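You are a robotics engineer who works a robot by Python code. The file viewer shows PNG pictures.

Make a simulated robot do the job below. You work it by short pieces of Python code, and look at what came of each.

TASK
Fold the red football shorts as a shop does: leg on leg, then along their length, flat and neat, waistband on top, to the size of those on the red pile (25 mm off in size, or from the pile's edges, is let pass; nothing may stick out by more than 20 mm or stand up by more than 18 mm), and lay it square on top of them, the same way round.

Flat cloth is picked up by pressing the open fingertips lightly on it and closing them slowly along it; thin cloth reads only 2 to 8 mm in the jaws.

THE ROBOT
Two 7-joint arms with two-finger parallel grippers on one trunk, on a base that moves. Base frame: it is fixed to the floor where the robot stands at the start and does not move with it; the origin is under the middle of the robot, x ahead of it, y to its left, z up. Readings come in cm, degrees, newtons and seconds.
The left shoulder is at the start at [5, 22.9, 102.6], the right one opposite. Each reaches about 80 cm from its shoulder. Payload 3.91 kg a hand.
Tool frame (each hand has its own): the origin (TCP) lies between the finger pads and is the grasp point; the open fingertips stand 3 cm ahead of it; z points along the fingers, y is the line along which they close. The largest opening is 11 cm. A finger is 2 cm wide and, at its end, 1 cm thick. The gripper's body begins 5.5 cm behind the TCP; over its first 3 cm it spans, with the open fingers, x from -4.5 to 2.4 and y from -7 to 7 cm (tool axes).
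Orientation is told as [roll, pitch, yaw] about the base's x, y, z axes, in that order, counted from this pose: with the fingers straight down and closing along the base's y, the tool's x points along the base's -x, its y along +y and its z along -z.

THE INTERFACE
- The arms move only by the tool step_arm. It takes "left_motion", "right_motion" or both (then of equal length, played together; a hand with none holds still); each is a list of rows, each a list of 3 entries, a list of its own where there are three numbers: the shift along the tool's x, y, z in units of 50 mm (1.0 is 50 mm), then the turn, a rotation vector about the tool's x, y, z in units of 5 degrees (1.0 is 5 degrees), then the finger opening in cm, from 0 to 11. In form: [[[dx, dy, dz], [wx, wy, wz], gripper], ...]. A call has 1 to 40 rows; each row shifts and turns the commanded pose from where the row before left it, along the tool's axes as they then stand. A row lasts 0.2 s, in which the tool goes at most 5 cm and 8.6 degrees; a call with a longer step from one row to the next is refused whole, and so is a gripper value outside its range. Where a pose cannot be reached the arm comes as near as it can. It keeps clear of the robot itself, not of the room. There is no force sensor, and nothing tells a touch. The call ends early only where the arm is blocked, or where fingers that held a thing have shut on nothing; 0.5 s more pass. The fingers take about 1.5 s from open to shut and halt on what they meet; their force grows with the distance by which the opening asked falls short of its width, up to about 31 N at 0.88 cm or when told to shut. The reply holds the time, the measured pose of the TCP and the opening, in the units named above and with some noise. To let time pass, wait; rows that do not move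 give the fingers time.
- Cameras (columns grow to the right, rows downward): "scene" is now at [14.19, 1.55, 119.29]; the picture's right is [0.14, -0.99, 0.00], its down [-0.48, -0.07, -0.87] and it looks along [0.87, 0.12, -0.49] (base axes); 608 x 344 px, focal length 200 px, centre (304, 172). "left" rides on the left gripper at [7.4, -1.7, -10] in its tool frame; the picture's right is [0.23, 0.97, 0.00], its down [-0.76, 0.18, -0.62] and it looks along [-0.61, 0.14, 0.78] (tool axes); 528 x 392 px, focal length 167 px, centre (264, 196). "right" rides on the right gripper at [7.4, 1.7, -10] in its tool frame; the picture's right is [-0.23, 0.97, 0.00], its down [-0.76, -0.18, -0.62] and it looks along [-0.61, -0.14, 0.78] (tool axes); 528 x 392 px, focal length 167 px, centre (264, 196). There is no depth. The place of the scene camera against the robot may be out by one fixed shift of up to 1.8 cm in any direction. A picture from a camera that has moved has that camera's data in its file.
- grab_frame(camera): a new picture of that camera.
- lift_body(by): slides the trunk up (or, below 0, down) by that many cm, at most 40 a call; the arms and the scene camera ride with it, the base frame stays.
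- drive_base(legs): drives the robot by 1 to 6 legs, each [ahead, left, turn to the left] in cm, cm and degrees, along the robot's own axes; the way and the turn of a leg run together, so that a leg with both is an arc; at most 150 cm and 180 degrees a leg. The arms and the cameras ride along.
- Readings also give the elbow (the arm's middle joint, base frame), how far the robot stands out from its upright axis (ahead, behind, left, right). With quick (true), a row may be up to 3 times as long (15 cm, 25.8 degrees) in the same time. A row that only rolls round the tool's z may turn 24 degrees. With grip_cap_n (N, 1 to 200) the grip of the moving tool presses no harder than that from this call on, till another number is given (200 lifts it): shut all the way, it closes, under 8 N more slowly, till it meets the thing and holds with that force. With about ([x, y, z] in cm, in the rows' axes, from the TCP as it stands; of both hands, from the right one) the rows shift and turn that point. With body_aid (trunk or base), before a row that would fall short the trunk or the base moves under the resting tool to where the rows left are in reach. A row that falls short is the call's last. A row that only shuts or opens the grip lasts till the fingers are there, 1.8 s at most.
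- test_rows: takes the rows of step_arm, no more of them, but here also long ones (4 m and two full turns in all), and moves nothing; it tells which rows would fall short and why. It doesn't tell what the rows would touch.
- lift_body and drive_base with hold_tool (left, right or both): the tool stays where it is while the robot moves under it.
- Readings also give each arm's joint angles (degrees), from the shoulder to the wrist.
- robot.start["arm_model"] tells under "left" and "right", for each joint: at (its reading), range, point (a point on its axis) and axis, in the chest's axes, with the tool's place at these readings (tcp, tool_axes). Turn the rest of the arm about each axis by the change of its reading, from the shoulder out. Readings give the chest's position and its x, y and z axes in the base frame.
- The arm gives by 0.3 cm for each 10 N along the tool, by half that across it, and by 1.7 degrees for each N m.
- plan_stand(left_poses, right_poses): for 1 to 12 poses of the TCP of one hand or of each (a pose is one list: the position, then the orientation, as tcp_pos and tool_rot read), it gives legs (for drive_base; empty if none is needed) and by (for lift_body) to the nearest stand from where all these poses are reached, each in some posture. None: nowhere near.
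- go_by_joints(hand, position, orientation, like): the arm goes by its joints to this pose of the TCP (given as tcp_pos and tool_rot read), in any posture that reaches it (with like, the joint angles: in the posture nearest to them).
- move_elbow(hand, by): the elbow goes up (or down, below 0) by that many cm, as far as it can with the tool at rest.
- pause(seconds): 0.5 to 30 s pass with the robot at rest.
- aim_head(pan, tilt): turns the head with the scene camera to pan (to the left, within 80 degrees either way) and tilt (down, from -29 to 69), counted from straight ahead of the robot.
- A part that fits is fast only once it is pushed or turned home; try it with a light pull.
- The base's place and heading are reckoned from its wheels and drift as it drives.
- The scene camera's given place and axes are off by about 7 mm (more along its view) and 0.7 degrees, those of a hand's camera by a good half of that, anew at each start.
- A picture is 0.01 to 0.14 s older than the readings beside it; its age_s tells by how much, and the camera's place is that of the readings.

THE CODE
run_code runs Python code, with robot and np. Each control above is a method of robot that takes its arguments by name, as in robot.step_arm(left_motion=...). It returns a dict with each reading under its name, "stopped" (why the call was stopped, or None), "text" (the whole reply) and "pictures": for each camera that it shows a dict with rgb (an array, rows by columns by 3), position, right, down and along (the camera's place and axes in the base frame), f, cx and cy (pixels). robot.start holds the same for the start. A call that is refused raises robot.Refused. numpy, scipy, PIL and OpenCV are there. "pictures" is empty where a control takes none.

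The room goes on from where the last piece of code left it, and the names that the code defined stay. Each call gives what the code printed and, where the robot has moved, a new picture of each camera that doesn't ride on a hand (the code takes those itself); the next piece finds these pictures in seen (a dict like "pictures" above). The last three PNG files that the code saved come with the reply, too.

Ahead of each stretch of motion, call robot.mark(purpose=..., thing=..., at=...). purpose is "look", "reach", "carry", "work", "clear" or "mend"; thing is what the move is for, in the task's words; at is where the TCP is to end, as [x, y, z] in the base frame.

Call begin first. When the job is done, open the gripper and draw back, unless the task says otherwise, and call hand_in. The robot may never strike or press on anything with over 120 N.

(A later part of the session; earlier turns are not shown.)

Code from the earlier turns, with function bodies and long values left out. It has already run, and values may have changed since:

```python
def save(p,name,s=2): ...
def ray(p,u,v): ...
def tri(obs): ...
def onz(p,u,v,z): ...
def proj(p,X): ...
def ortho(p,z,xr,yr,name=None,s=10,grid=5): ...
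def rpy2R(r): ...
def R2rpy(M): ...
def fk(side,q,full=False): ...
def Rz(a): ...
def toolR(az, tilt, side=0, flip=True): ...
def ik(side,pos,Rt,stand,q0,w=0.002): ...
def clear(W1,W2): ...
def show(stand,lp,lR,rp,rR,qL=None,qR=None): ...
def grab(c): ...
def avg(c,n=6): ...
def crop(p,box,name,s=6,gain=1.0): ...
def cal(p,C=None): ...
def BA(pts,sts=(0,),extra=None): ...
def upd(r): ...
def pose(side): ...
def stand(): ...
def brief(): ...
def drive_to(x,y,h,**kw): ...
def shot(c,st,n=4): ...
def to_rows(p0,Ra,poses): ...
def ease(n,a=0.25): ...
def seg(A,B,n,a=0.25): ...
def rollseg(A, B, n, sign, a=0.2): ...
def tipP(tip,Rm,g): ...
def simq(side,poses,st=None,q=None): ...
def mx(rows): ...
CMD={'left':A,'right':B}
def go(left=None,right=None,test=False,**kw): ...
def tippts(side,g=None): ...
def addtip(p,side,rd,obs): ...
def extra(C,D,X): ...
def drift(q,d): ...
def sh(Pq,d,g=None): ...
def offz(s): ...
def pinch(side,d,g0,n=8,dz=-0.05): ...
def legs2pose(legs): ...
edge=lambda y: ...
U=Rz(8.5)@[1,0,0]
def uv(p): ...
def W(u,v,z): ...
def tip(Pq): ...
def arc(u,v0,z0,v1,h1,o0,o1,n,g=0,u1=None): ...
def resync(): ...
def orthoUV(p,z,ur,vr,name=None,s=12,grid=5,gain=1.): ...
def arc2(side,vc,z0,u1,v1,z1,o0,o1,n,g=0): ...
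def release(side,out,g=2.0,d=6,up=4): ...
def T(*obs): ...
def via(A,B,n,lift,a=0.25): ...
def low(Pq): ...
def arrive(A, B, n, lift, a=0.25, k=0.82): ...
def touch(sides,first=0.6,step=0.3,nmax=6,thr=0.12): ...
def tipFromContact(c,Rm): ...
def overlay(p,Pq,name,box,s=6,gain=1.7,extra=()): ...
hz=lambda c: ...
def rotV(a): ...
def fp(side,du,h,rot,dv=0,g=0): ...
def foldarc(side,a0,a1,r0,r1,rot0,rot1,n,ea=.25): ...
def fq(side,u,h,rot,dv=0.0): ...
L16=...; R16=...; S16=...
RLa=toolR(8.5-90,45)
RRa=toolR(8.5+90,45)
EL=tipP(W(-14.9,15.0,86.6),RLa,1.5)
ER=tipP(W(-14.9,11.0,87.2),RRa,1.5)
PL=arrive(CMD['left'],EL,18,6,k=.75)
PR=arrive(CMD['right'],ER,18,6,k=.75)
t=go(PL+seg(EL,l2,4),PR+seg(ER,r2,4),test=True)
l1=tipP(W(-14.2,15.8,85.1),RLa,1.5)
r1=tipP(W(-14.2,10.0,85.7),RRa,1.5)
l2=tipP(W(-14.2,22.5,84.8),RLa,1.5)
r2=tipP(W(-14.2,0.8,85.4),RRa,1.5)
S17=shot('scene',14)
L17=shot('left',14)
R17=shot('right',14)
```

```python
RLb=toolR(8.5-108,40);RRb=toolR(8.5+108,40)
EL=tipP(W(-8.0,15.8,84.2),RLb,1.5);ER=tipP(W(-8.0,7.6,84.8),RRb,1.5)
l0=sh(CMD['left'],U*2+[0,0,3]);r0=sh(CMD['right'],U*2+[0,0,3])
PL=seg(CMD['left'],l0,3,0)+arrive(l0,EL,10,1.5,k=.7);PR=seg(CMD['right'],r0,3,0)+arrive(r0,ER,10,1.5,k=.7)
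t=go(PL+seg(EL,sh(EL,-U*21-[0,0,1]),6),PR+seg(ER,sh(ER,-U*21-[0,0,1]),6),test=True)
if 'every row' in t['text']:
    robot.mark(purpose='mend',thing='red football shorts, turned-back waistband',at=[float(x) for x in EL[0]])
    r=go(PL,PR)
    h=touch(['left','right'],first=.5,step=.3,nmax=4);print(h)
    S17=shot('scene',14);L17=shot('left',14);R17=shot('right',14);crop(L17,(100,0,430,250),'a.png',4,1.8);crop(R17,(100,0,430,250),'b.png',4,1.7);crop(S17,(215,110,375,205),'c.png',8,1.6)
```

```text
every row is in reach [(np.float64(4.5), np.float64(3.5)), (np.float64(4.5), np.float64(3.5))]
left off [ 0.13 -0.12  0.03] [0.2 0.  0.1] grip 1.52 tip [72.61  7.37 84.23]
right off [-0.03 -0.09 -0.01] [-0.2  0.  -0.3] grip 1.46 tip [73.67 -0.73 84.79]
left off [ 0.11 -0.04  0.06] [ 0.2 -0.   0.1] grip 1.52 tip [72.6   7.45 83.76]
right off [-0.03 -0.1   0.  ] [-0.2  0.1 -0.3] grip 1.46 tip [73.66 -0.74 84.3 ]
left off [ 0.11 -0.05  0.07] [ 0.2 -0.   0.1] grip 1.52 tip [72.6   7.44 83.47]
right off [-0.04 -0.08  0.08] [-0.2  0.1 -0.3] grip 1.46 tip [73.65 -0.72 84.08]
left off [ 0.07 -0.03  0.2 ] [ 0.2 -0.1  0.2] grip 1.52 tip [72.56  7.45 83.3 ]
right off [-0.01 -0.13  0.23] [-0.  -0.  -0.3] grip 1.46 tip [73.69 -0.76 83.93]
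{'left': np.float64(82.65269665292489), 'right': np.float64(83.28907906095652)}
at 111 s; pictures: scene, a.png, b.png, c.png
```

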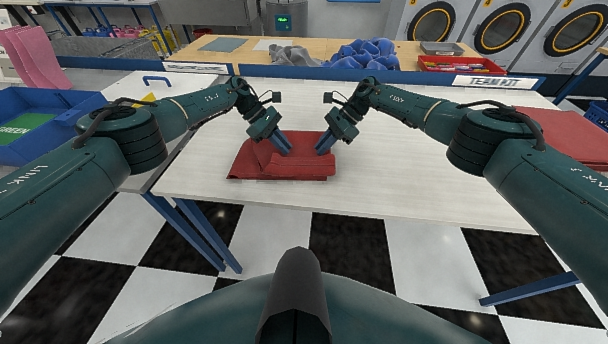

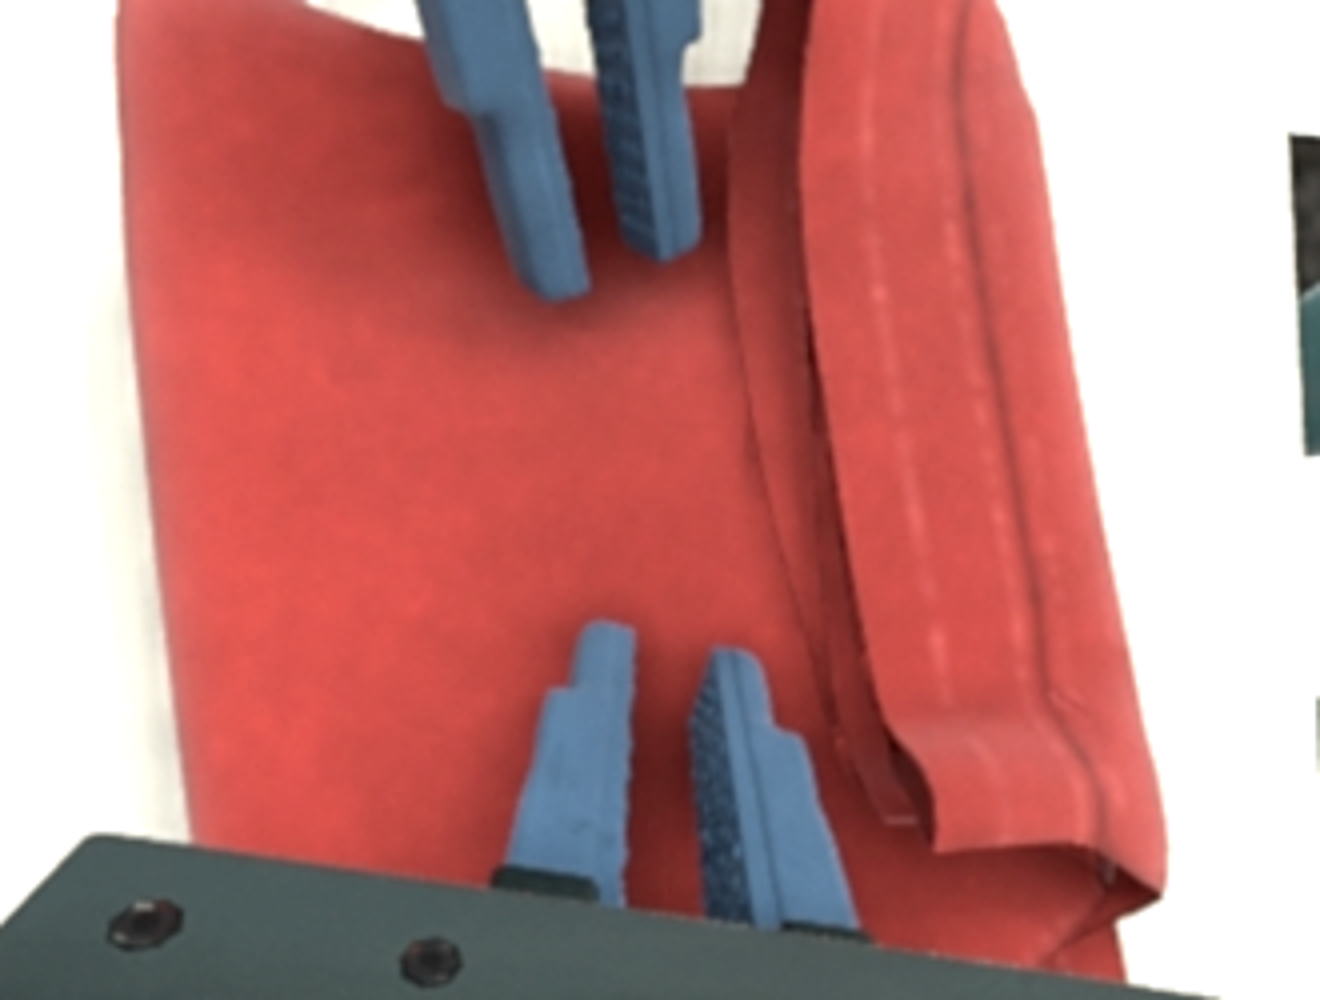

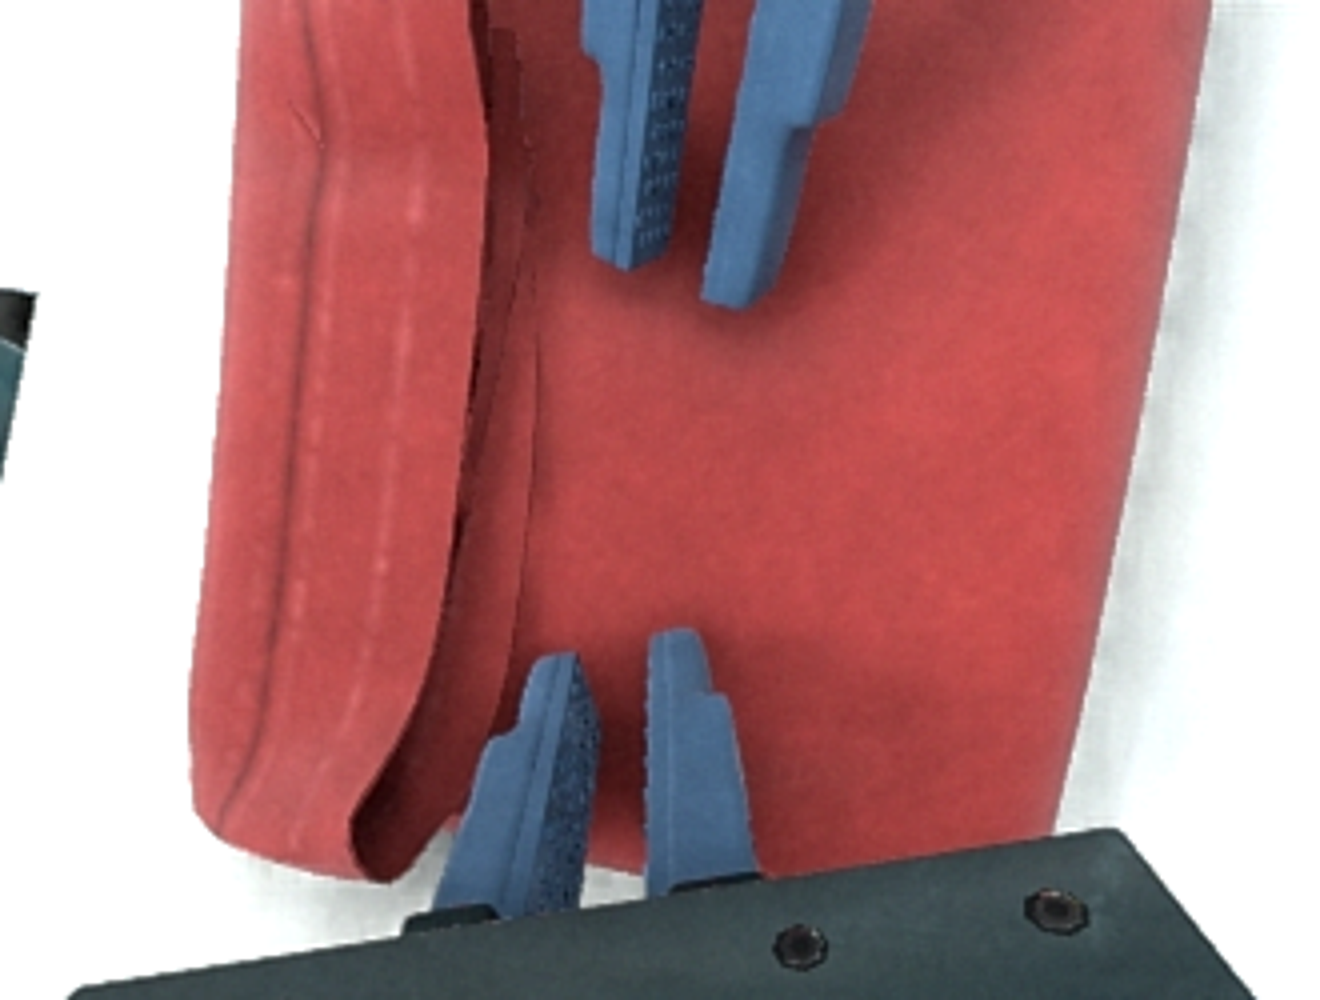

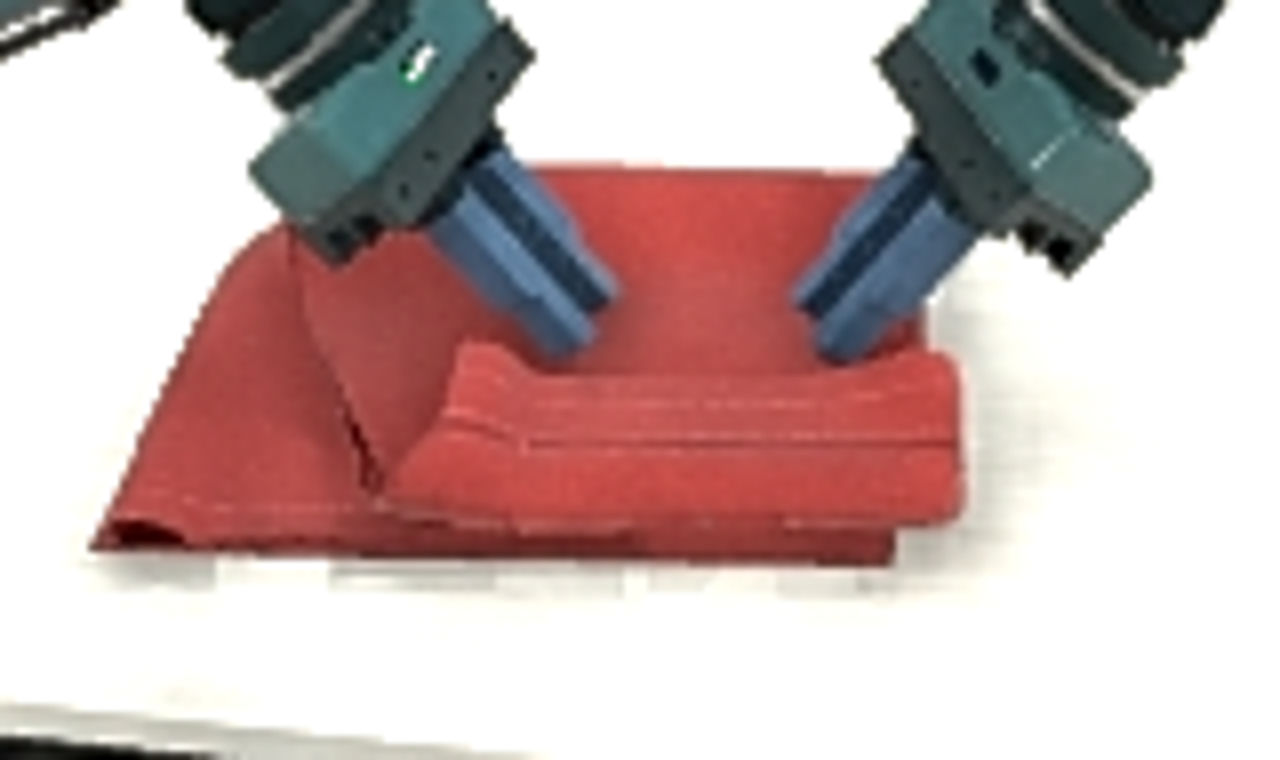

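```python
robot.mark(purpose='mend',thing='red football shorts, roll the waistband out',at=[float(x) for x in CMD['left'][0]-U*18])
l1=sh(CMD['left'],[0,0,.65]-U*.3);r1=sh(CMD['right'],[0,0,.7]-U*.3)
r=go([l1]+seg(l1,sh(l1,-U*8),11,.15),[r1]+seg(r1,sh(r1,-U*8),11,.15))
S17=shot('scene',14);L17=shot('left',14);R17=shot('right',14);crop(L17,(20,0,430,250),'a.png',3,1.8);crop(R17,(100,0,510,250),'b.png',3,1.7);crop(S17,(215,110,375,205),'c.png',8,1.6)
```

```text
left off [ 0.04 -0.06  0.02] [0.1 0.1 0.1] grip 1.52 tip [64.31  6.19 83.77]
right off [-0.05 -0.06  0.02] [-0.4  0.1 -0.3] grip 1.46 tip [65.45 -1.93 84.41]
at 113 s; pictures: scene, a.png, b.png, c.png
```

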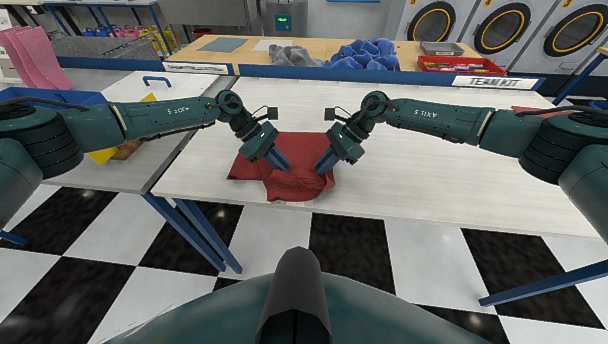

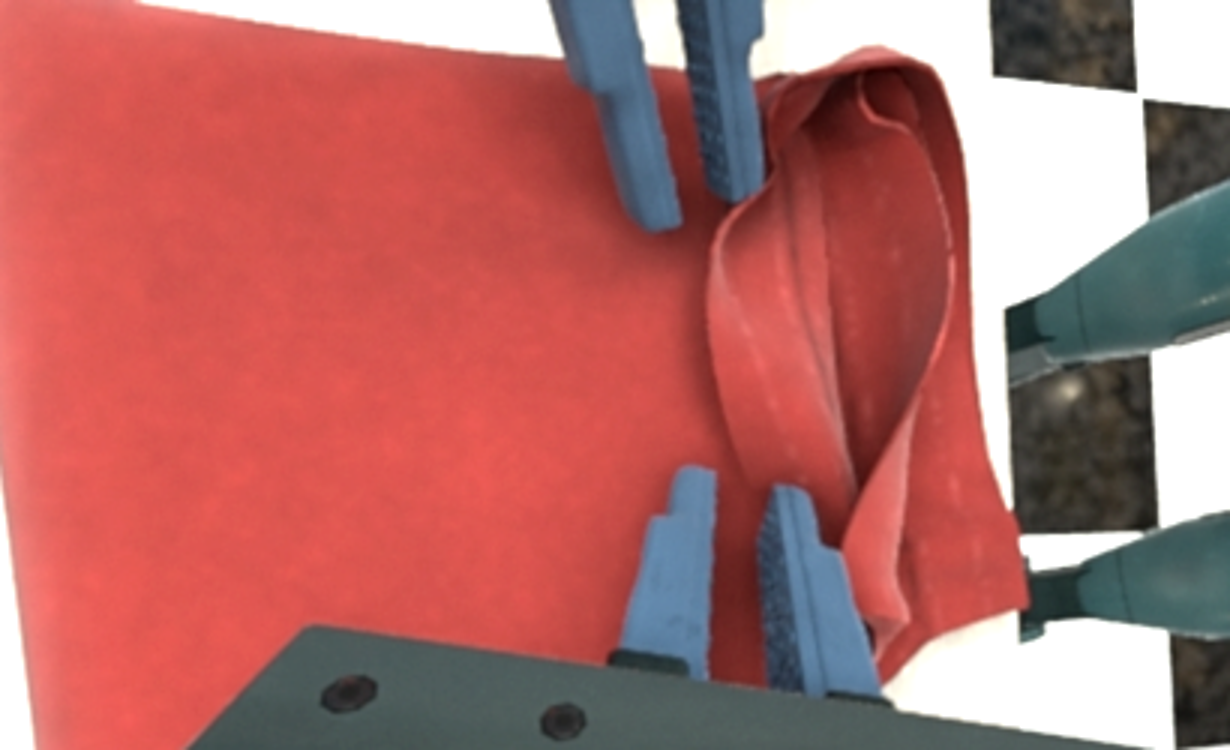

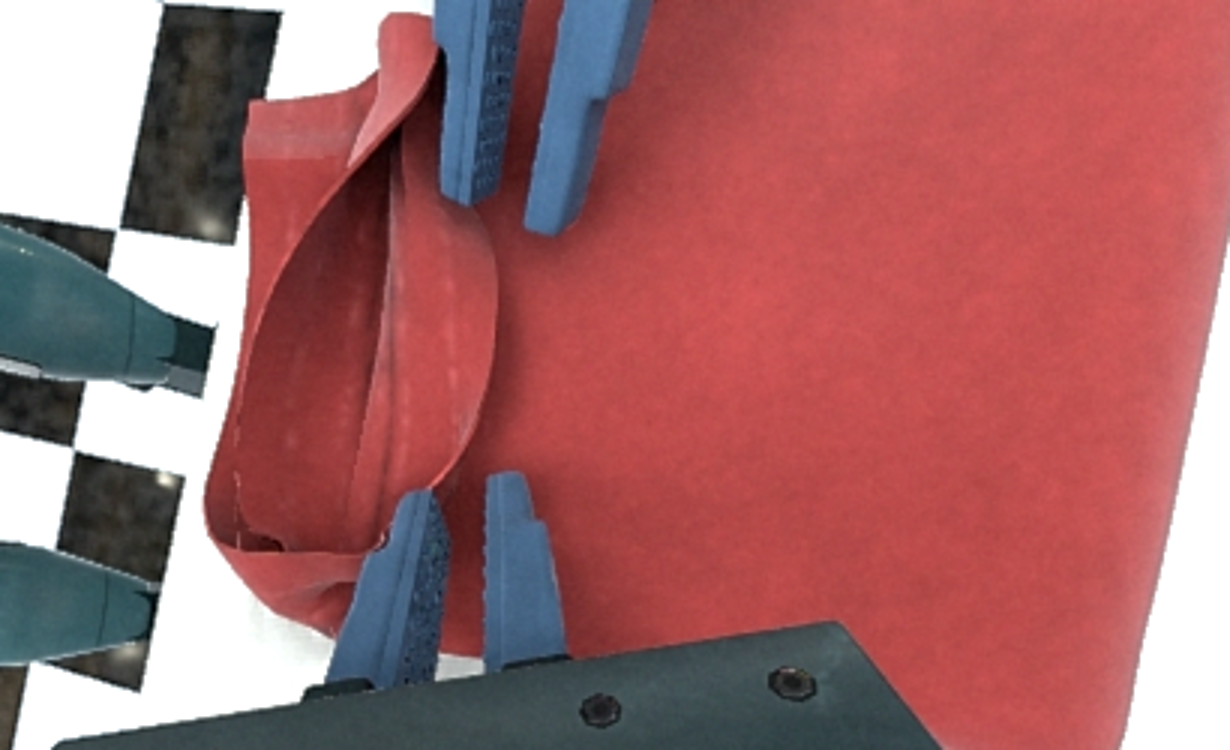

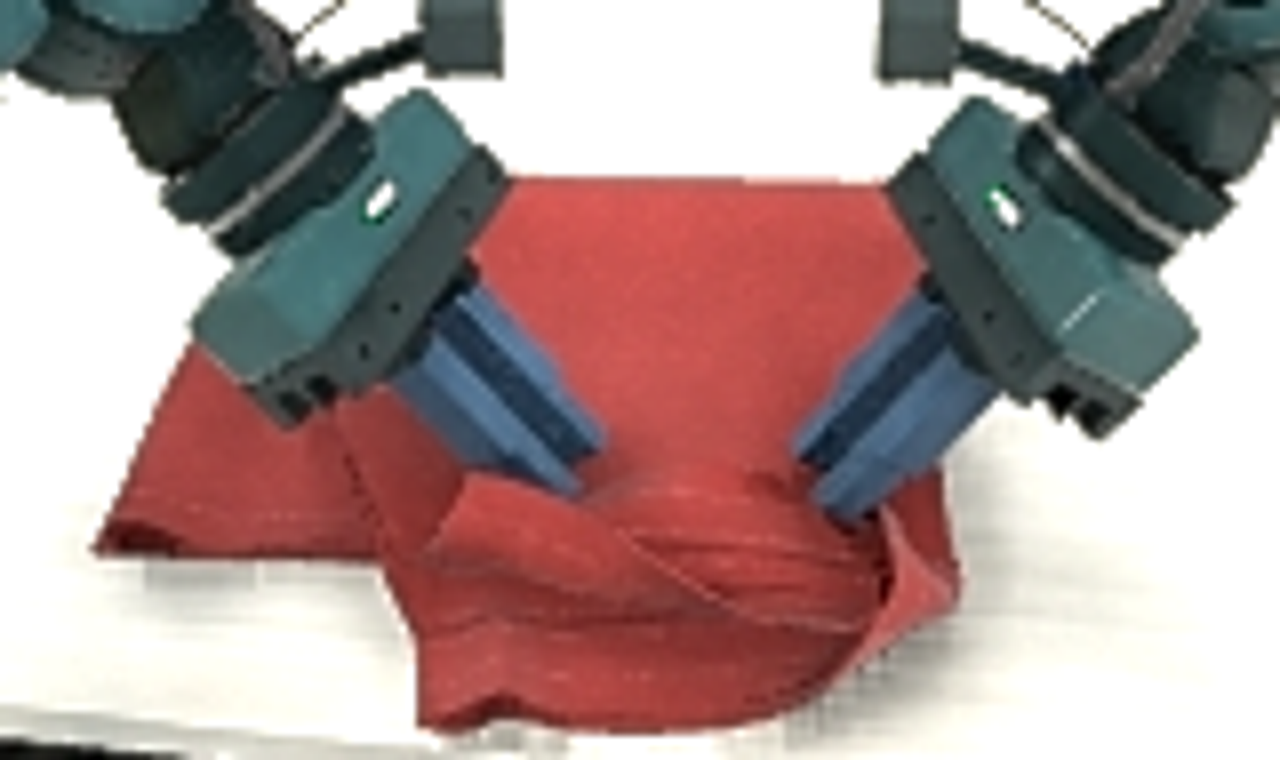

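```python
orthoUV(L17,83.6,(-32,5),(-3,33),'a.png',s=26,gain=1.8);orthoUV(R17,84.1,(-32,5),(-3,33),'b.png',s=26,gain=1.6);
```

```text
at 113 s; pictures: a.png, b.png
```

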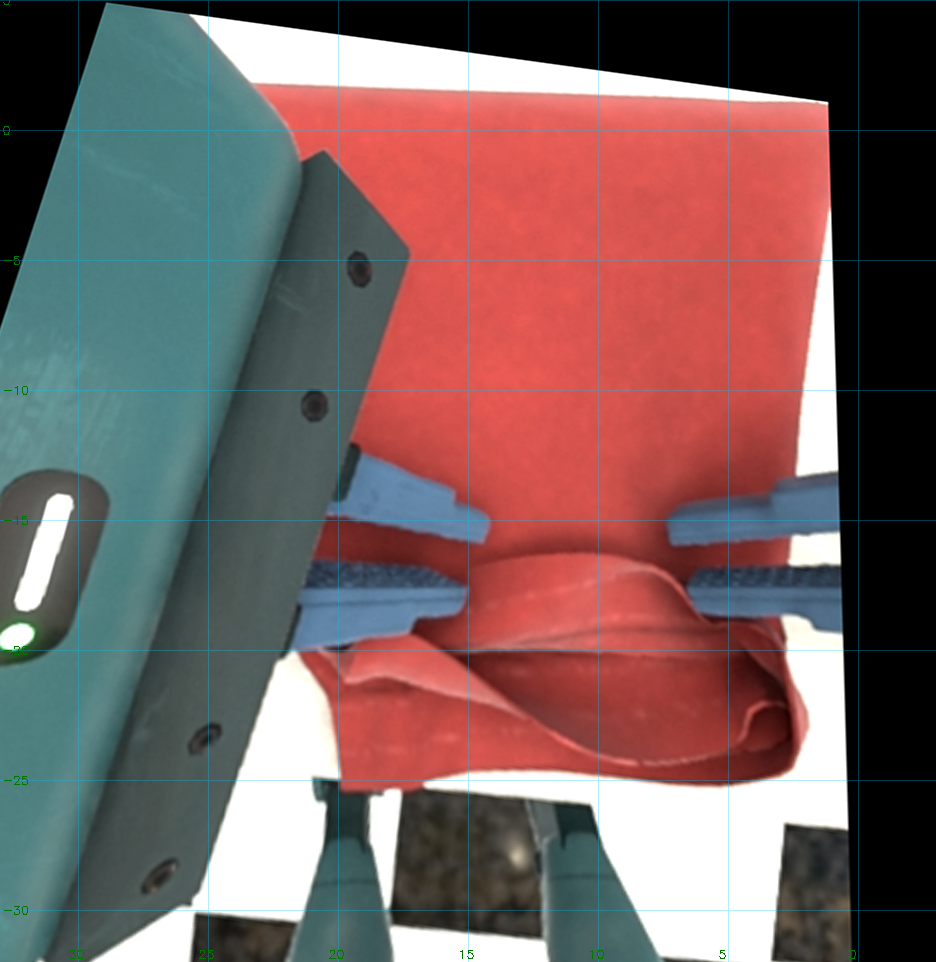

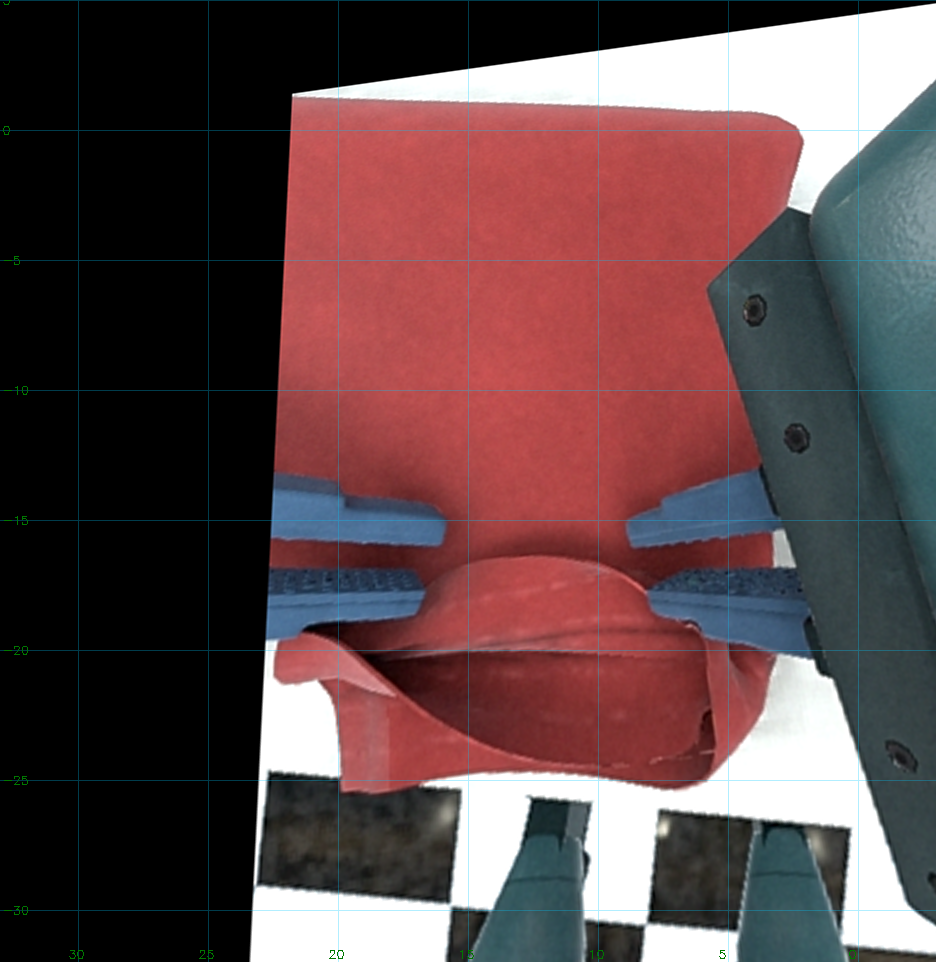

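```python
l0=tipP(W(-14.0,15.0,84.5),RLb,1.5);r0=tipP(W(-14.0,8.0,85.0),RRb,1.5)
l1=tipP(W(-13.4,13.4,83.7),RLb,1.2);r1=tipP(W(-13.4,8.8,84.35),RRb,1.2)
l2=tipP(W(-20.5,13.6,83.65),RLb,1.2);r2=tipP(W(-20.5,8.6,84.3),RRb,1.2)
PL=seg(CMD['left'],l0,2,0)+seg(l0,l1,2,0)+seg(l1,l2,10,.15);PR=seg(CMD['right'],r0,2,0)+seg(r0,r1,2,0)+seg(r1,r2,10,.15)
PL=[(p,Rm,1.5) for p,Rm,g in PL];PR=[(p,Rm,1.5) for p,Rm,g in PR]
t=go(PL,PR,test=True)
if 'every row' in t['text']:
    robot.mark(purpose='mend',thing='red football shorts, roll the waistband out',at=[float(x) for x in l2[0]])
    r=go(PL,PR)
    S17=shot('scene',14);L17=shot('left',14);R17=shot('right',14);orthoUV(L17,83.6,(-32,5),(-3,33),'a.png',s=26,gain=1.8);orthoUV(R17,84.1,(-32,5),(-3,33),'b.png',s=26,gain=1.6);crop(S17,(215,115,375,215),'c.png',8,1.6)
```

```text
every row is in reach [(np.float64(1.3), np.float64(0.0)), (np.float64(1.2), np.float64(0.0))]
left off [ 0.1  -0.03 -0.01] [0.1 0.1 0.1] grip 1.52 tip [60.54  3.42 83.64]
right off [-0.05 -0.09  0.01] [-0.4  0.1 -0.3] grip 1.46 tip [61.13 -1.6  84.3 ]
at 117 s; pictures: scene, a.png, b.png, c.png
```

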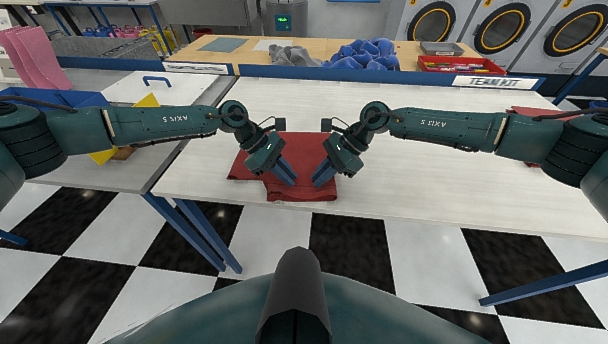

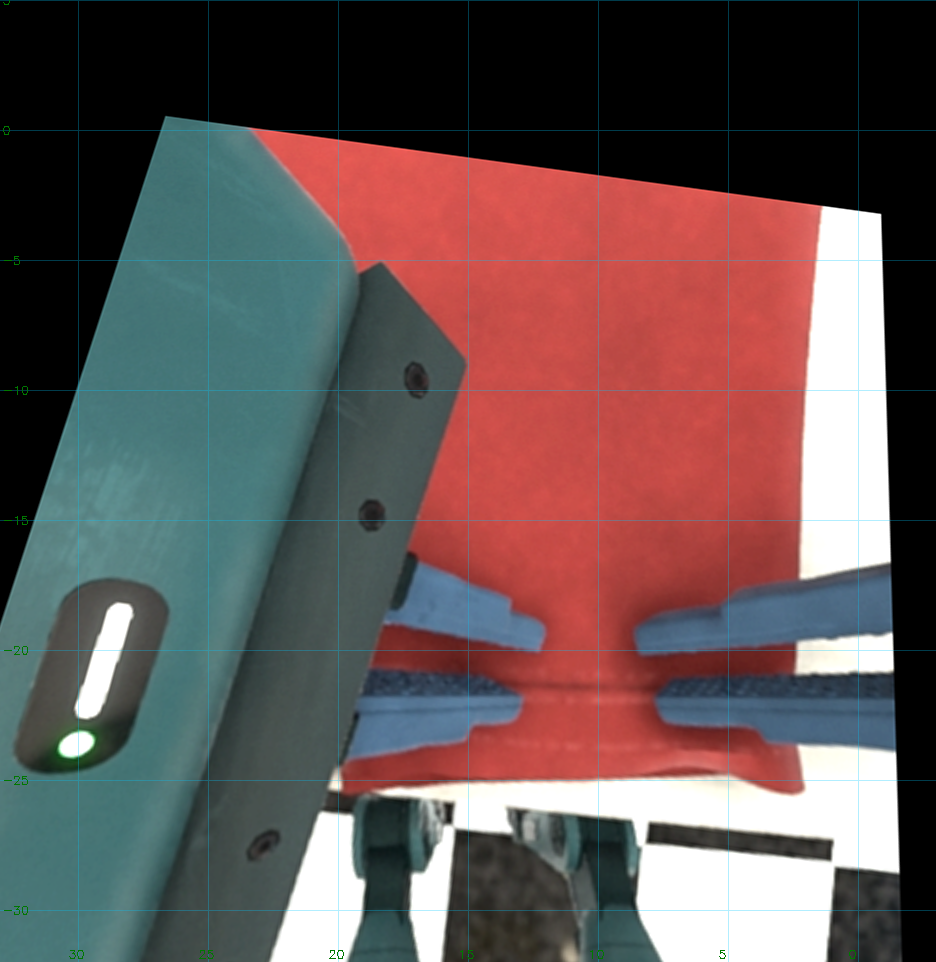

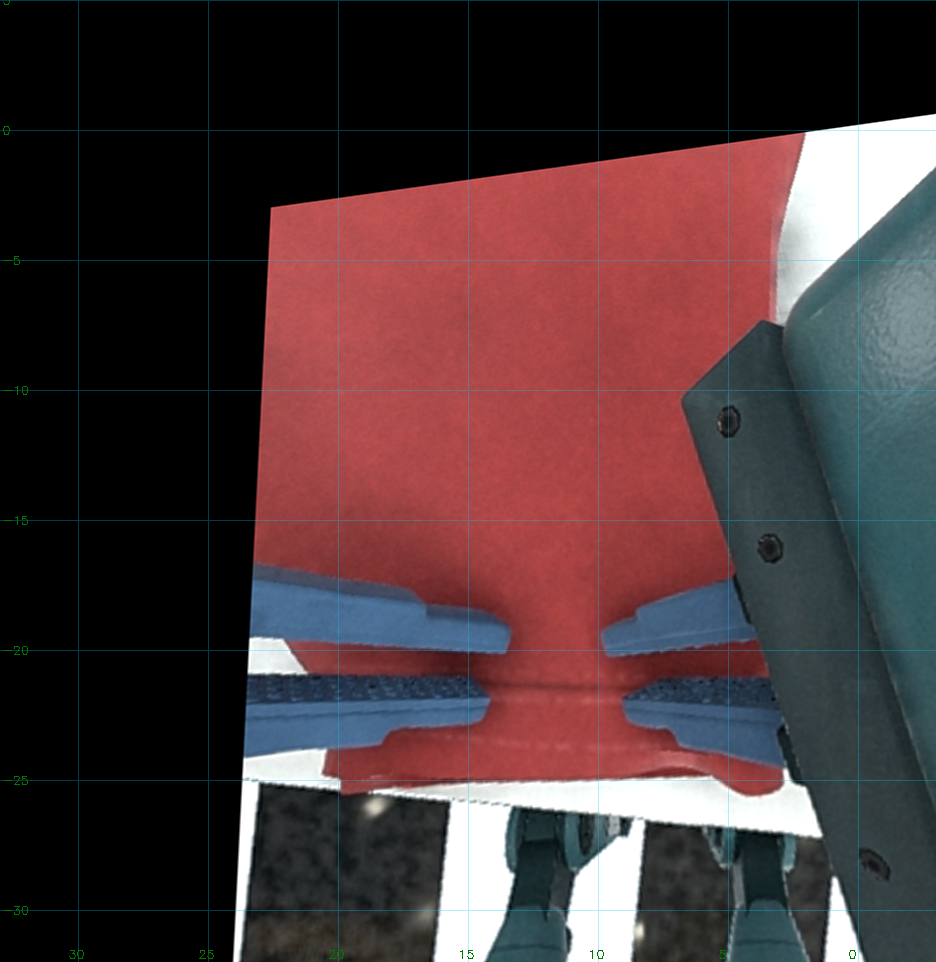

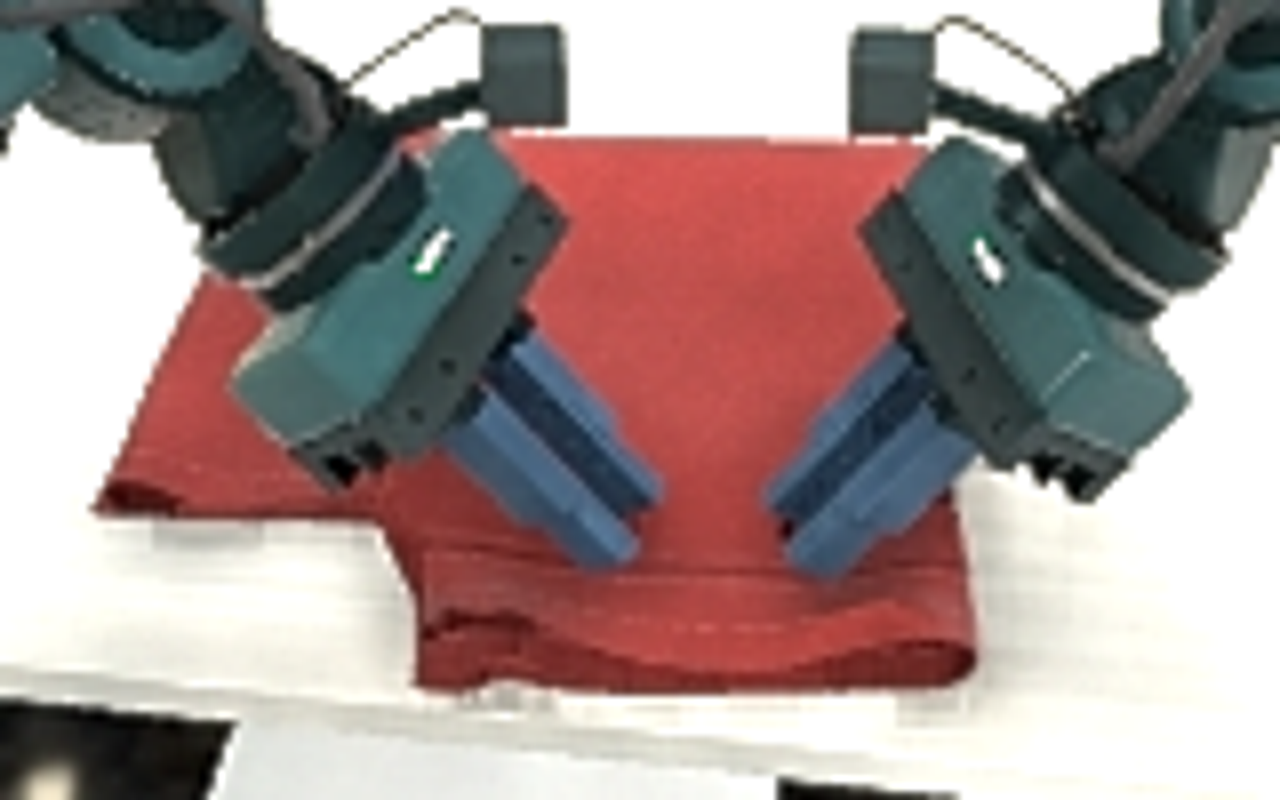

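```python
l1=tipP(W(-23.2,14.2,83.5),RLa,1.2);r1=tipP(W(-23.2,8.4,84.15),RRa,1.2)
RLc=toolR(8.5-92,35);RRc=toolR(8.5+92,35)
l1=tipP(W(-23.2,14.2,83.45),RLc,1.5);r1=tipP(W(-23.2,8.4,84.1),RRc,1.5)
l2=tipP(W(-23.4,18.0,83.4),RLc,1.5);r2=tipP(W(-23.4,3.4,84.05),RRc,1.5)
PL=seg(CMD['left'],l1,5,.1)+seg(l1,l2,6,.2);PR=seg(CMD['right'],r1,5,.1)+seg(r1,r2,6,.2)
t=go(PL,PR,test=True)
if 'every row' in t['text']:
    robot.mark(purpose='work',thing='red football shorts, press the waistband flat',at=[float(x) for x in l2[0]])
    r=go(PL,PR)
    h=touch(['left','right'],first=.5,step=.3,nmax=4,thr=.25);print(h)
    S17=shot('scene',14);L17=shot('left',14);R17=shot('right',14);crop(L17,(100,0,430,250),'a.png',4,1.8);crop(R17,(100,0,430,250),'b.png',4,1.7);crop(S17,(215,115,375,215),'c.png',8,1.6)
```

```text
every row is in reach [(np.float64(0.8), np.float64(3.4)), (np.float64(1.0), np.float64(3.4))]
left off [ 0.08 -0.04 -0.09] [-0.   0.1  0. ] grip 1.52 tip [57.    7.33 83.31]
right off [-0.06 -0.02 -0.01] [-0.1 -0.  -0.3] grip 1.46 tip [59.04 -7.09 84.04]
left off [ 0.06 -0.09  0.05] [-0.   0.1  0. ] grip 1.52 tip [56.98  7.28 82.95]
right off [-0.09 -0.05  0.03] [-0.2 -0.  -0.3] grip 1.46 tip [59.01 -7.12 83.58]
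left off [ 0.09 -0.06  0.28] [-0.2 -0.1  0.1] grip 1.52 tip [57.02  7.3  82.89]
right off [-0.09 -0.04  0.08] [-0.1 -0.1 -0.3] grip 1.46 tip [59.01 -7.11 83.33]
right off [-0.1  -0.04  0.31] [ 0.  -0.2 -0.2] grip 1.46 tip [59.   -7.11 83.26]
{'left': np.float64(82.30964089677474), 'right': np.float64(82.68397849752101)}
at 121 s; pictures: scene, a.png, b.png, c.png
```

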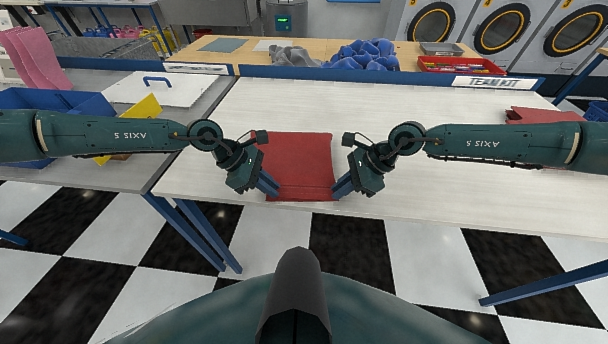

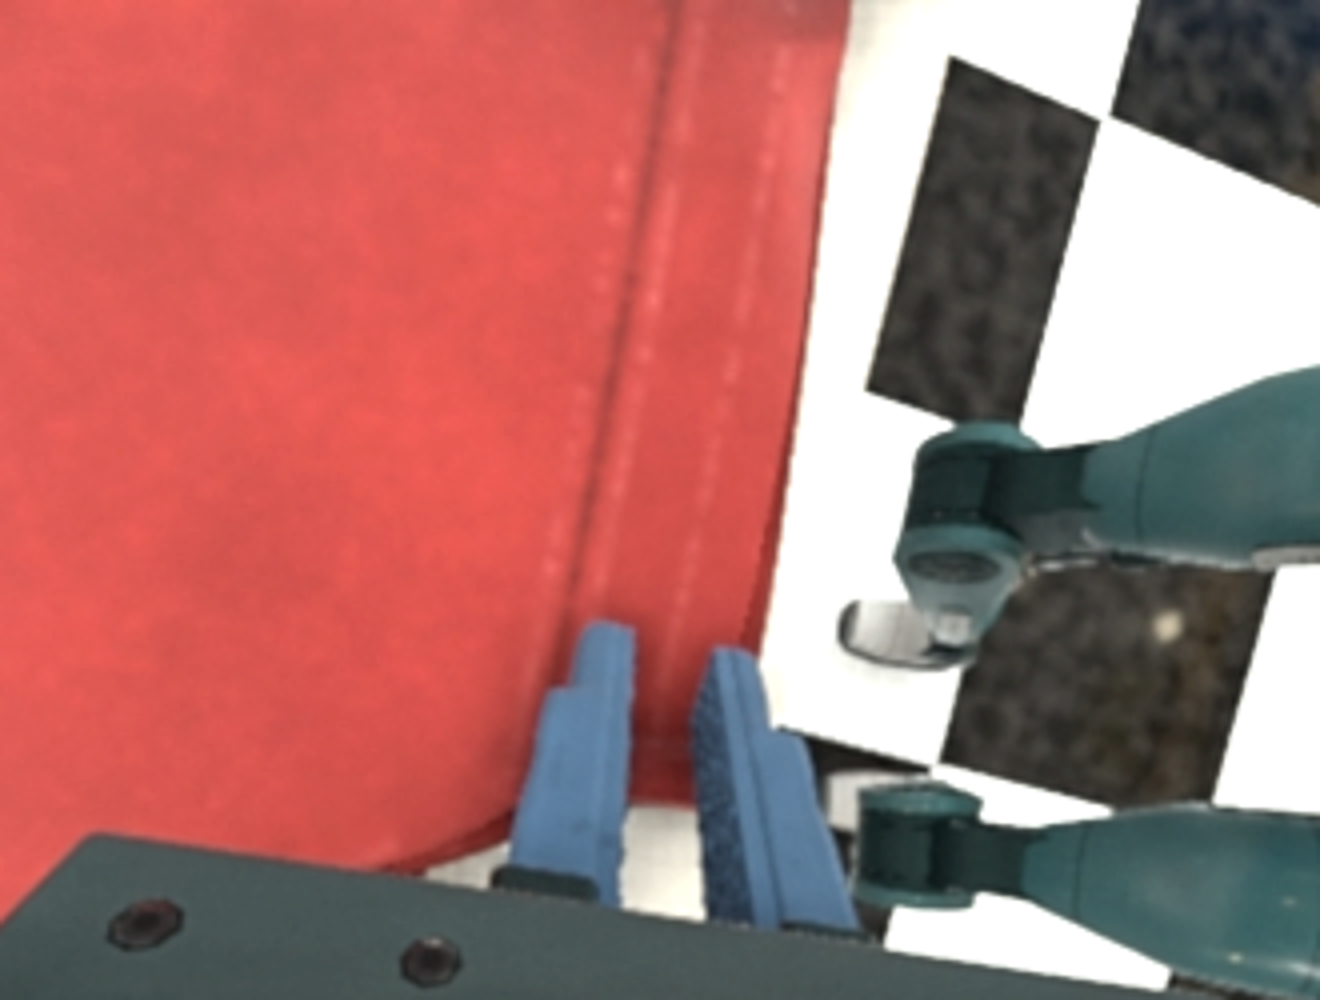

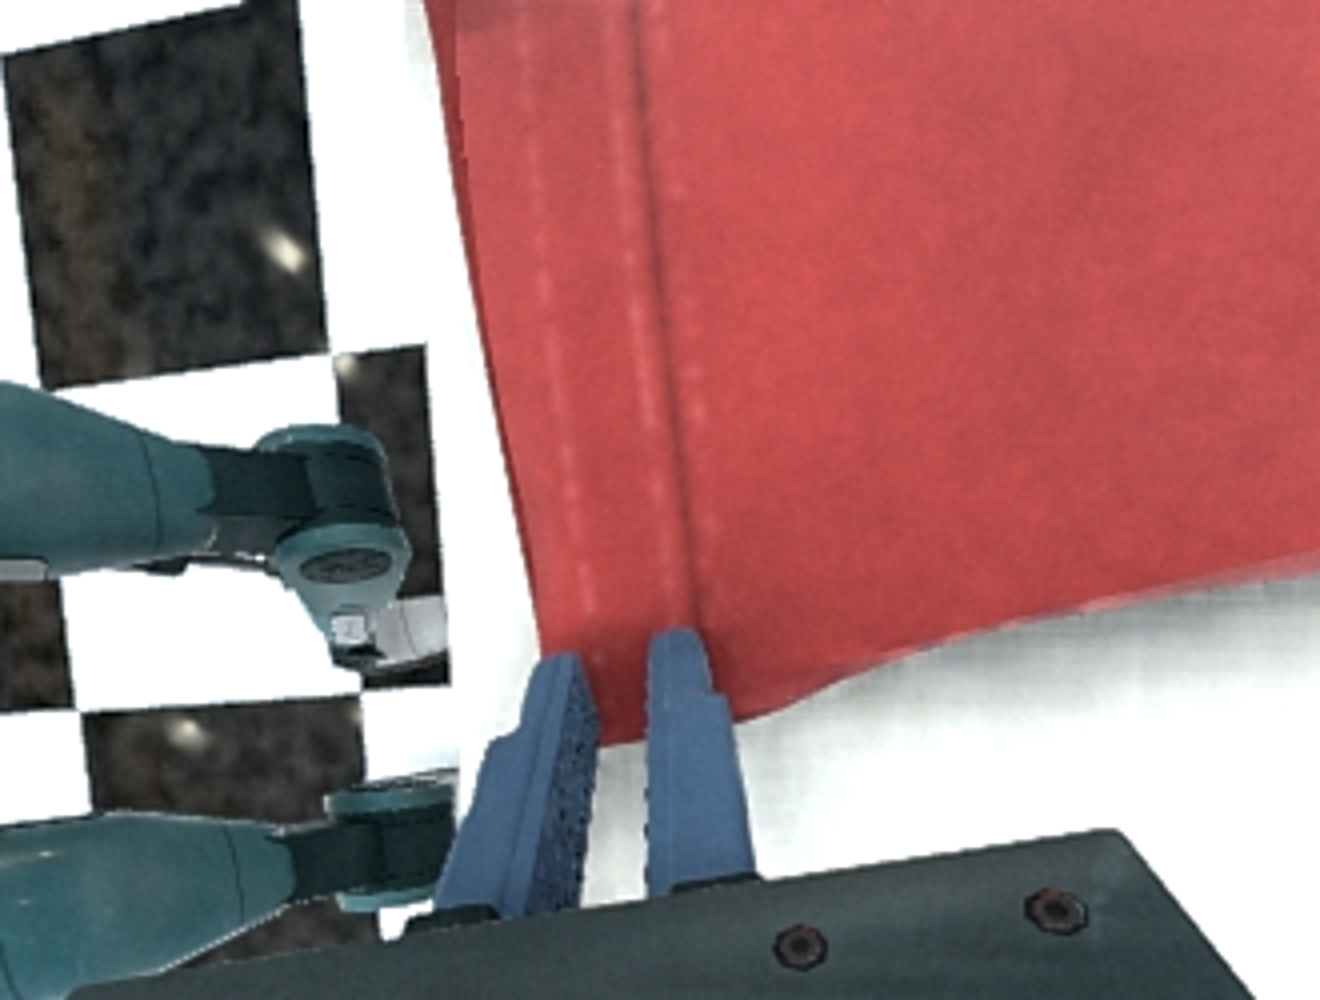

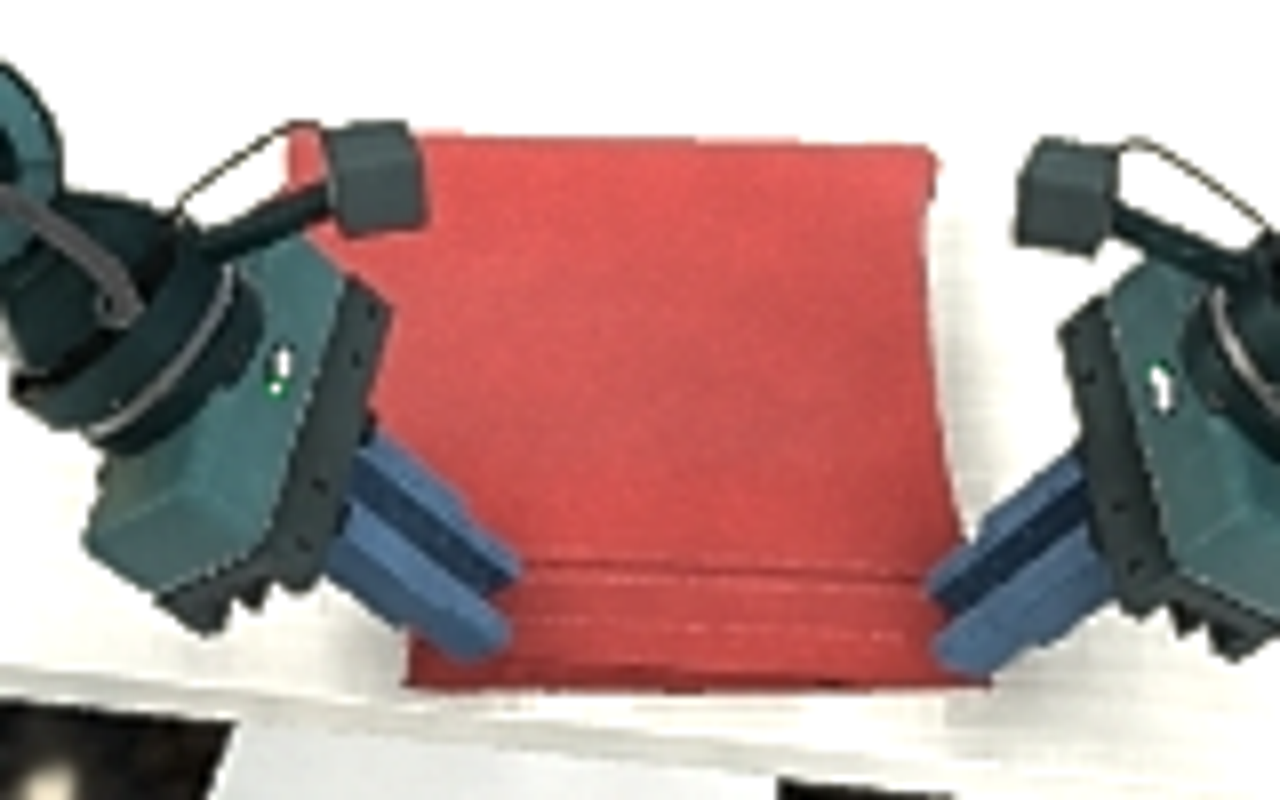

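```python
l1=sh(CMD['left'],[0,0,2.5]);r1=sh(CMD['right'],[0,0,2.5])
l2=tipP(W(-16,27,93),toolR(8.5-90,30),4);r2=tipP(W(-16,0,93.5),toolR(8.5+90,30),4)
PL=[CMD['left']]*3+seg(CMD['left'],l1,3,0)+seg(l1,l2,8,.25);PR=[CMD['right']]*3+seg(CMD['right'],r1,3,0)+seg(r1,r2,8,.25)
robot.mark(purpose='clear',thing='red football shorts, waistband',at=[float(x) for x in l2[0]])
r=go(PL,PR);brief()
S18=shot('scene',14,8);L18=shot('left',14,6);R18=shot('right',14,6);crop(L18,(60,0,460,250),'a.png',3,1.8);crop(R18,(60,0,460,250),'b.png',3,1.7);crop(S18,(215,115,375,215),'c.png',8,1.6)
```

```text
left off [ 0.04 -0.03 -0.07] [-0.2 -0.1 -0.2] grip 4.04 tip [62.95 17.33 92.94]
right off [-0.04 -0.1   0.1 ] [-0.   0.2  0.2] grip 3.88 tip [66.86 -9.44 93.6 ]
left [62.73, 18.82, 95.53] [-0.1, 30.2, 98.2] grip 4.04 q [100.3, 47.1, -106.7, 88.1, -56.6, 63.8, -59.8] elb [34.6, 41.3, 116.31]
right [67.09, -10.92, 96.2] [-0.2, 30.0, -81.4] grip 3.88 q [96.3, 43.1, -99.4, 90.9, -63.3, 63.6, -48.2] elb [50.5, -44.2, 115.11]
base [14.74, -6.71, 9.7] chest [15.03, -6.83, 112.84] t 124.0 stopped None
at 124 s; pictures: scene, a.png, b.png, c.png
```

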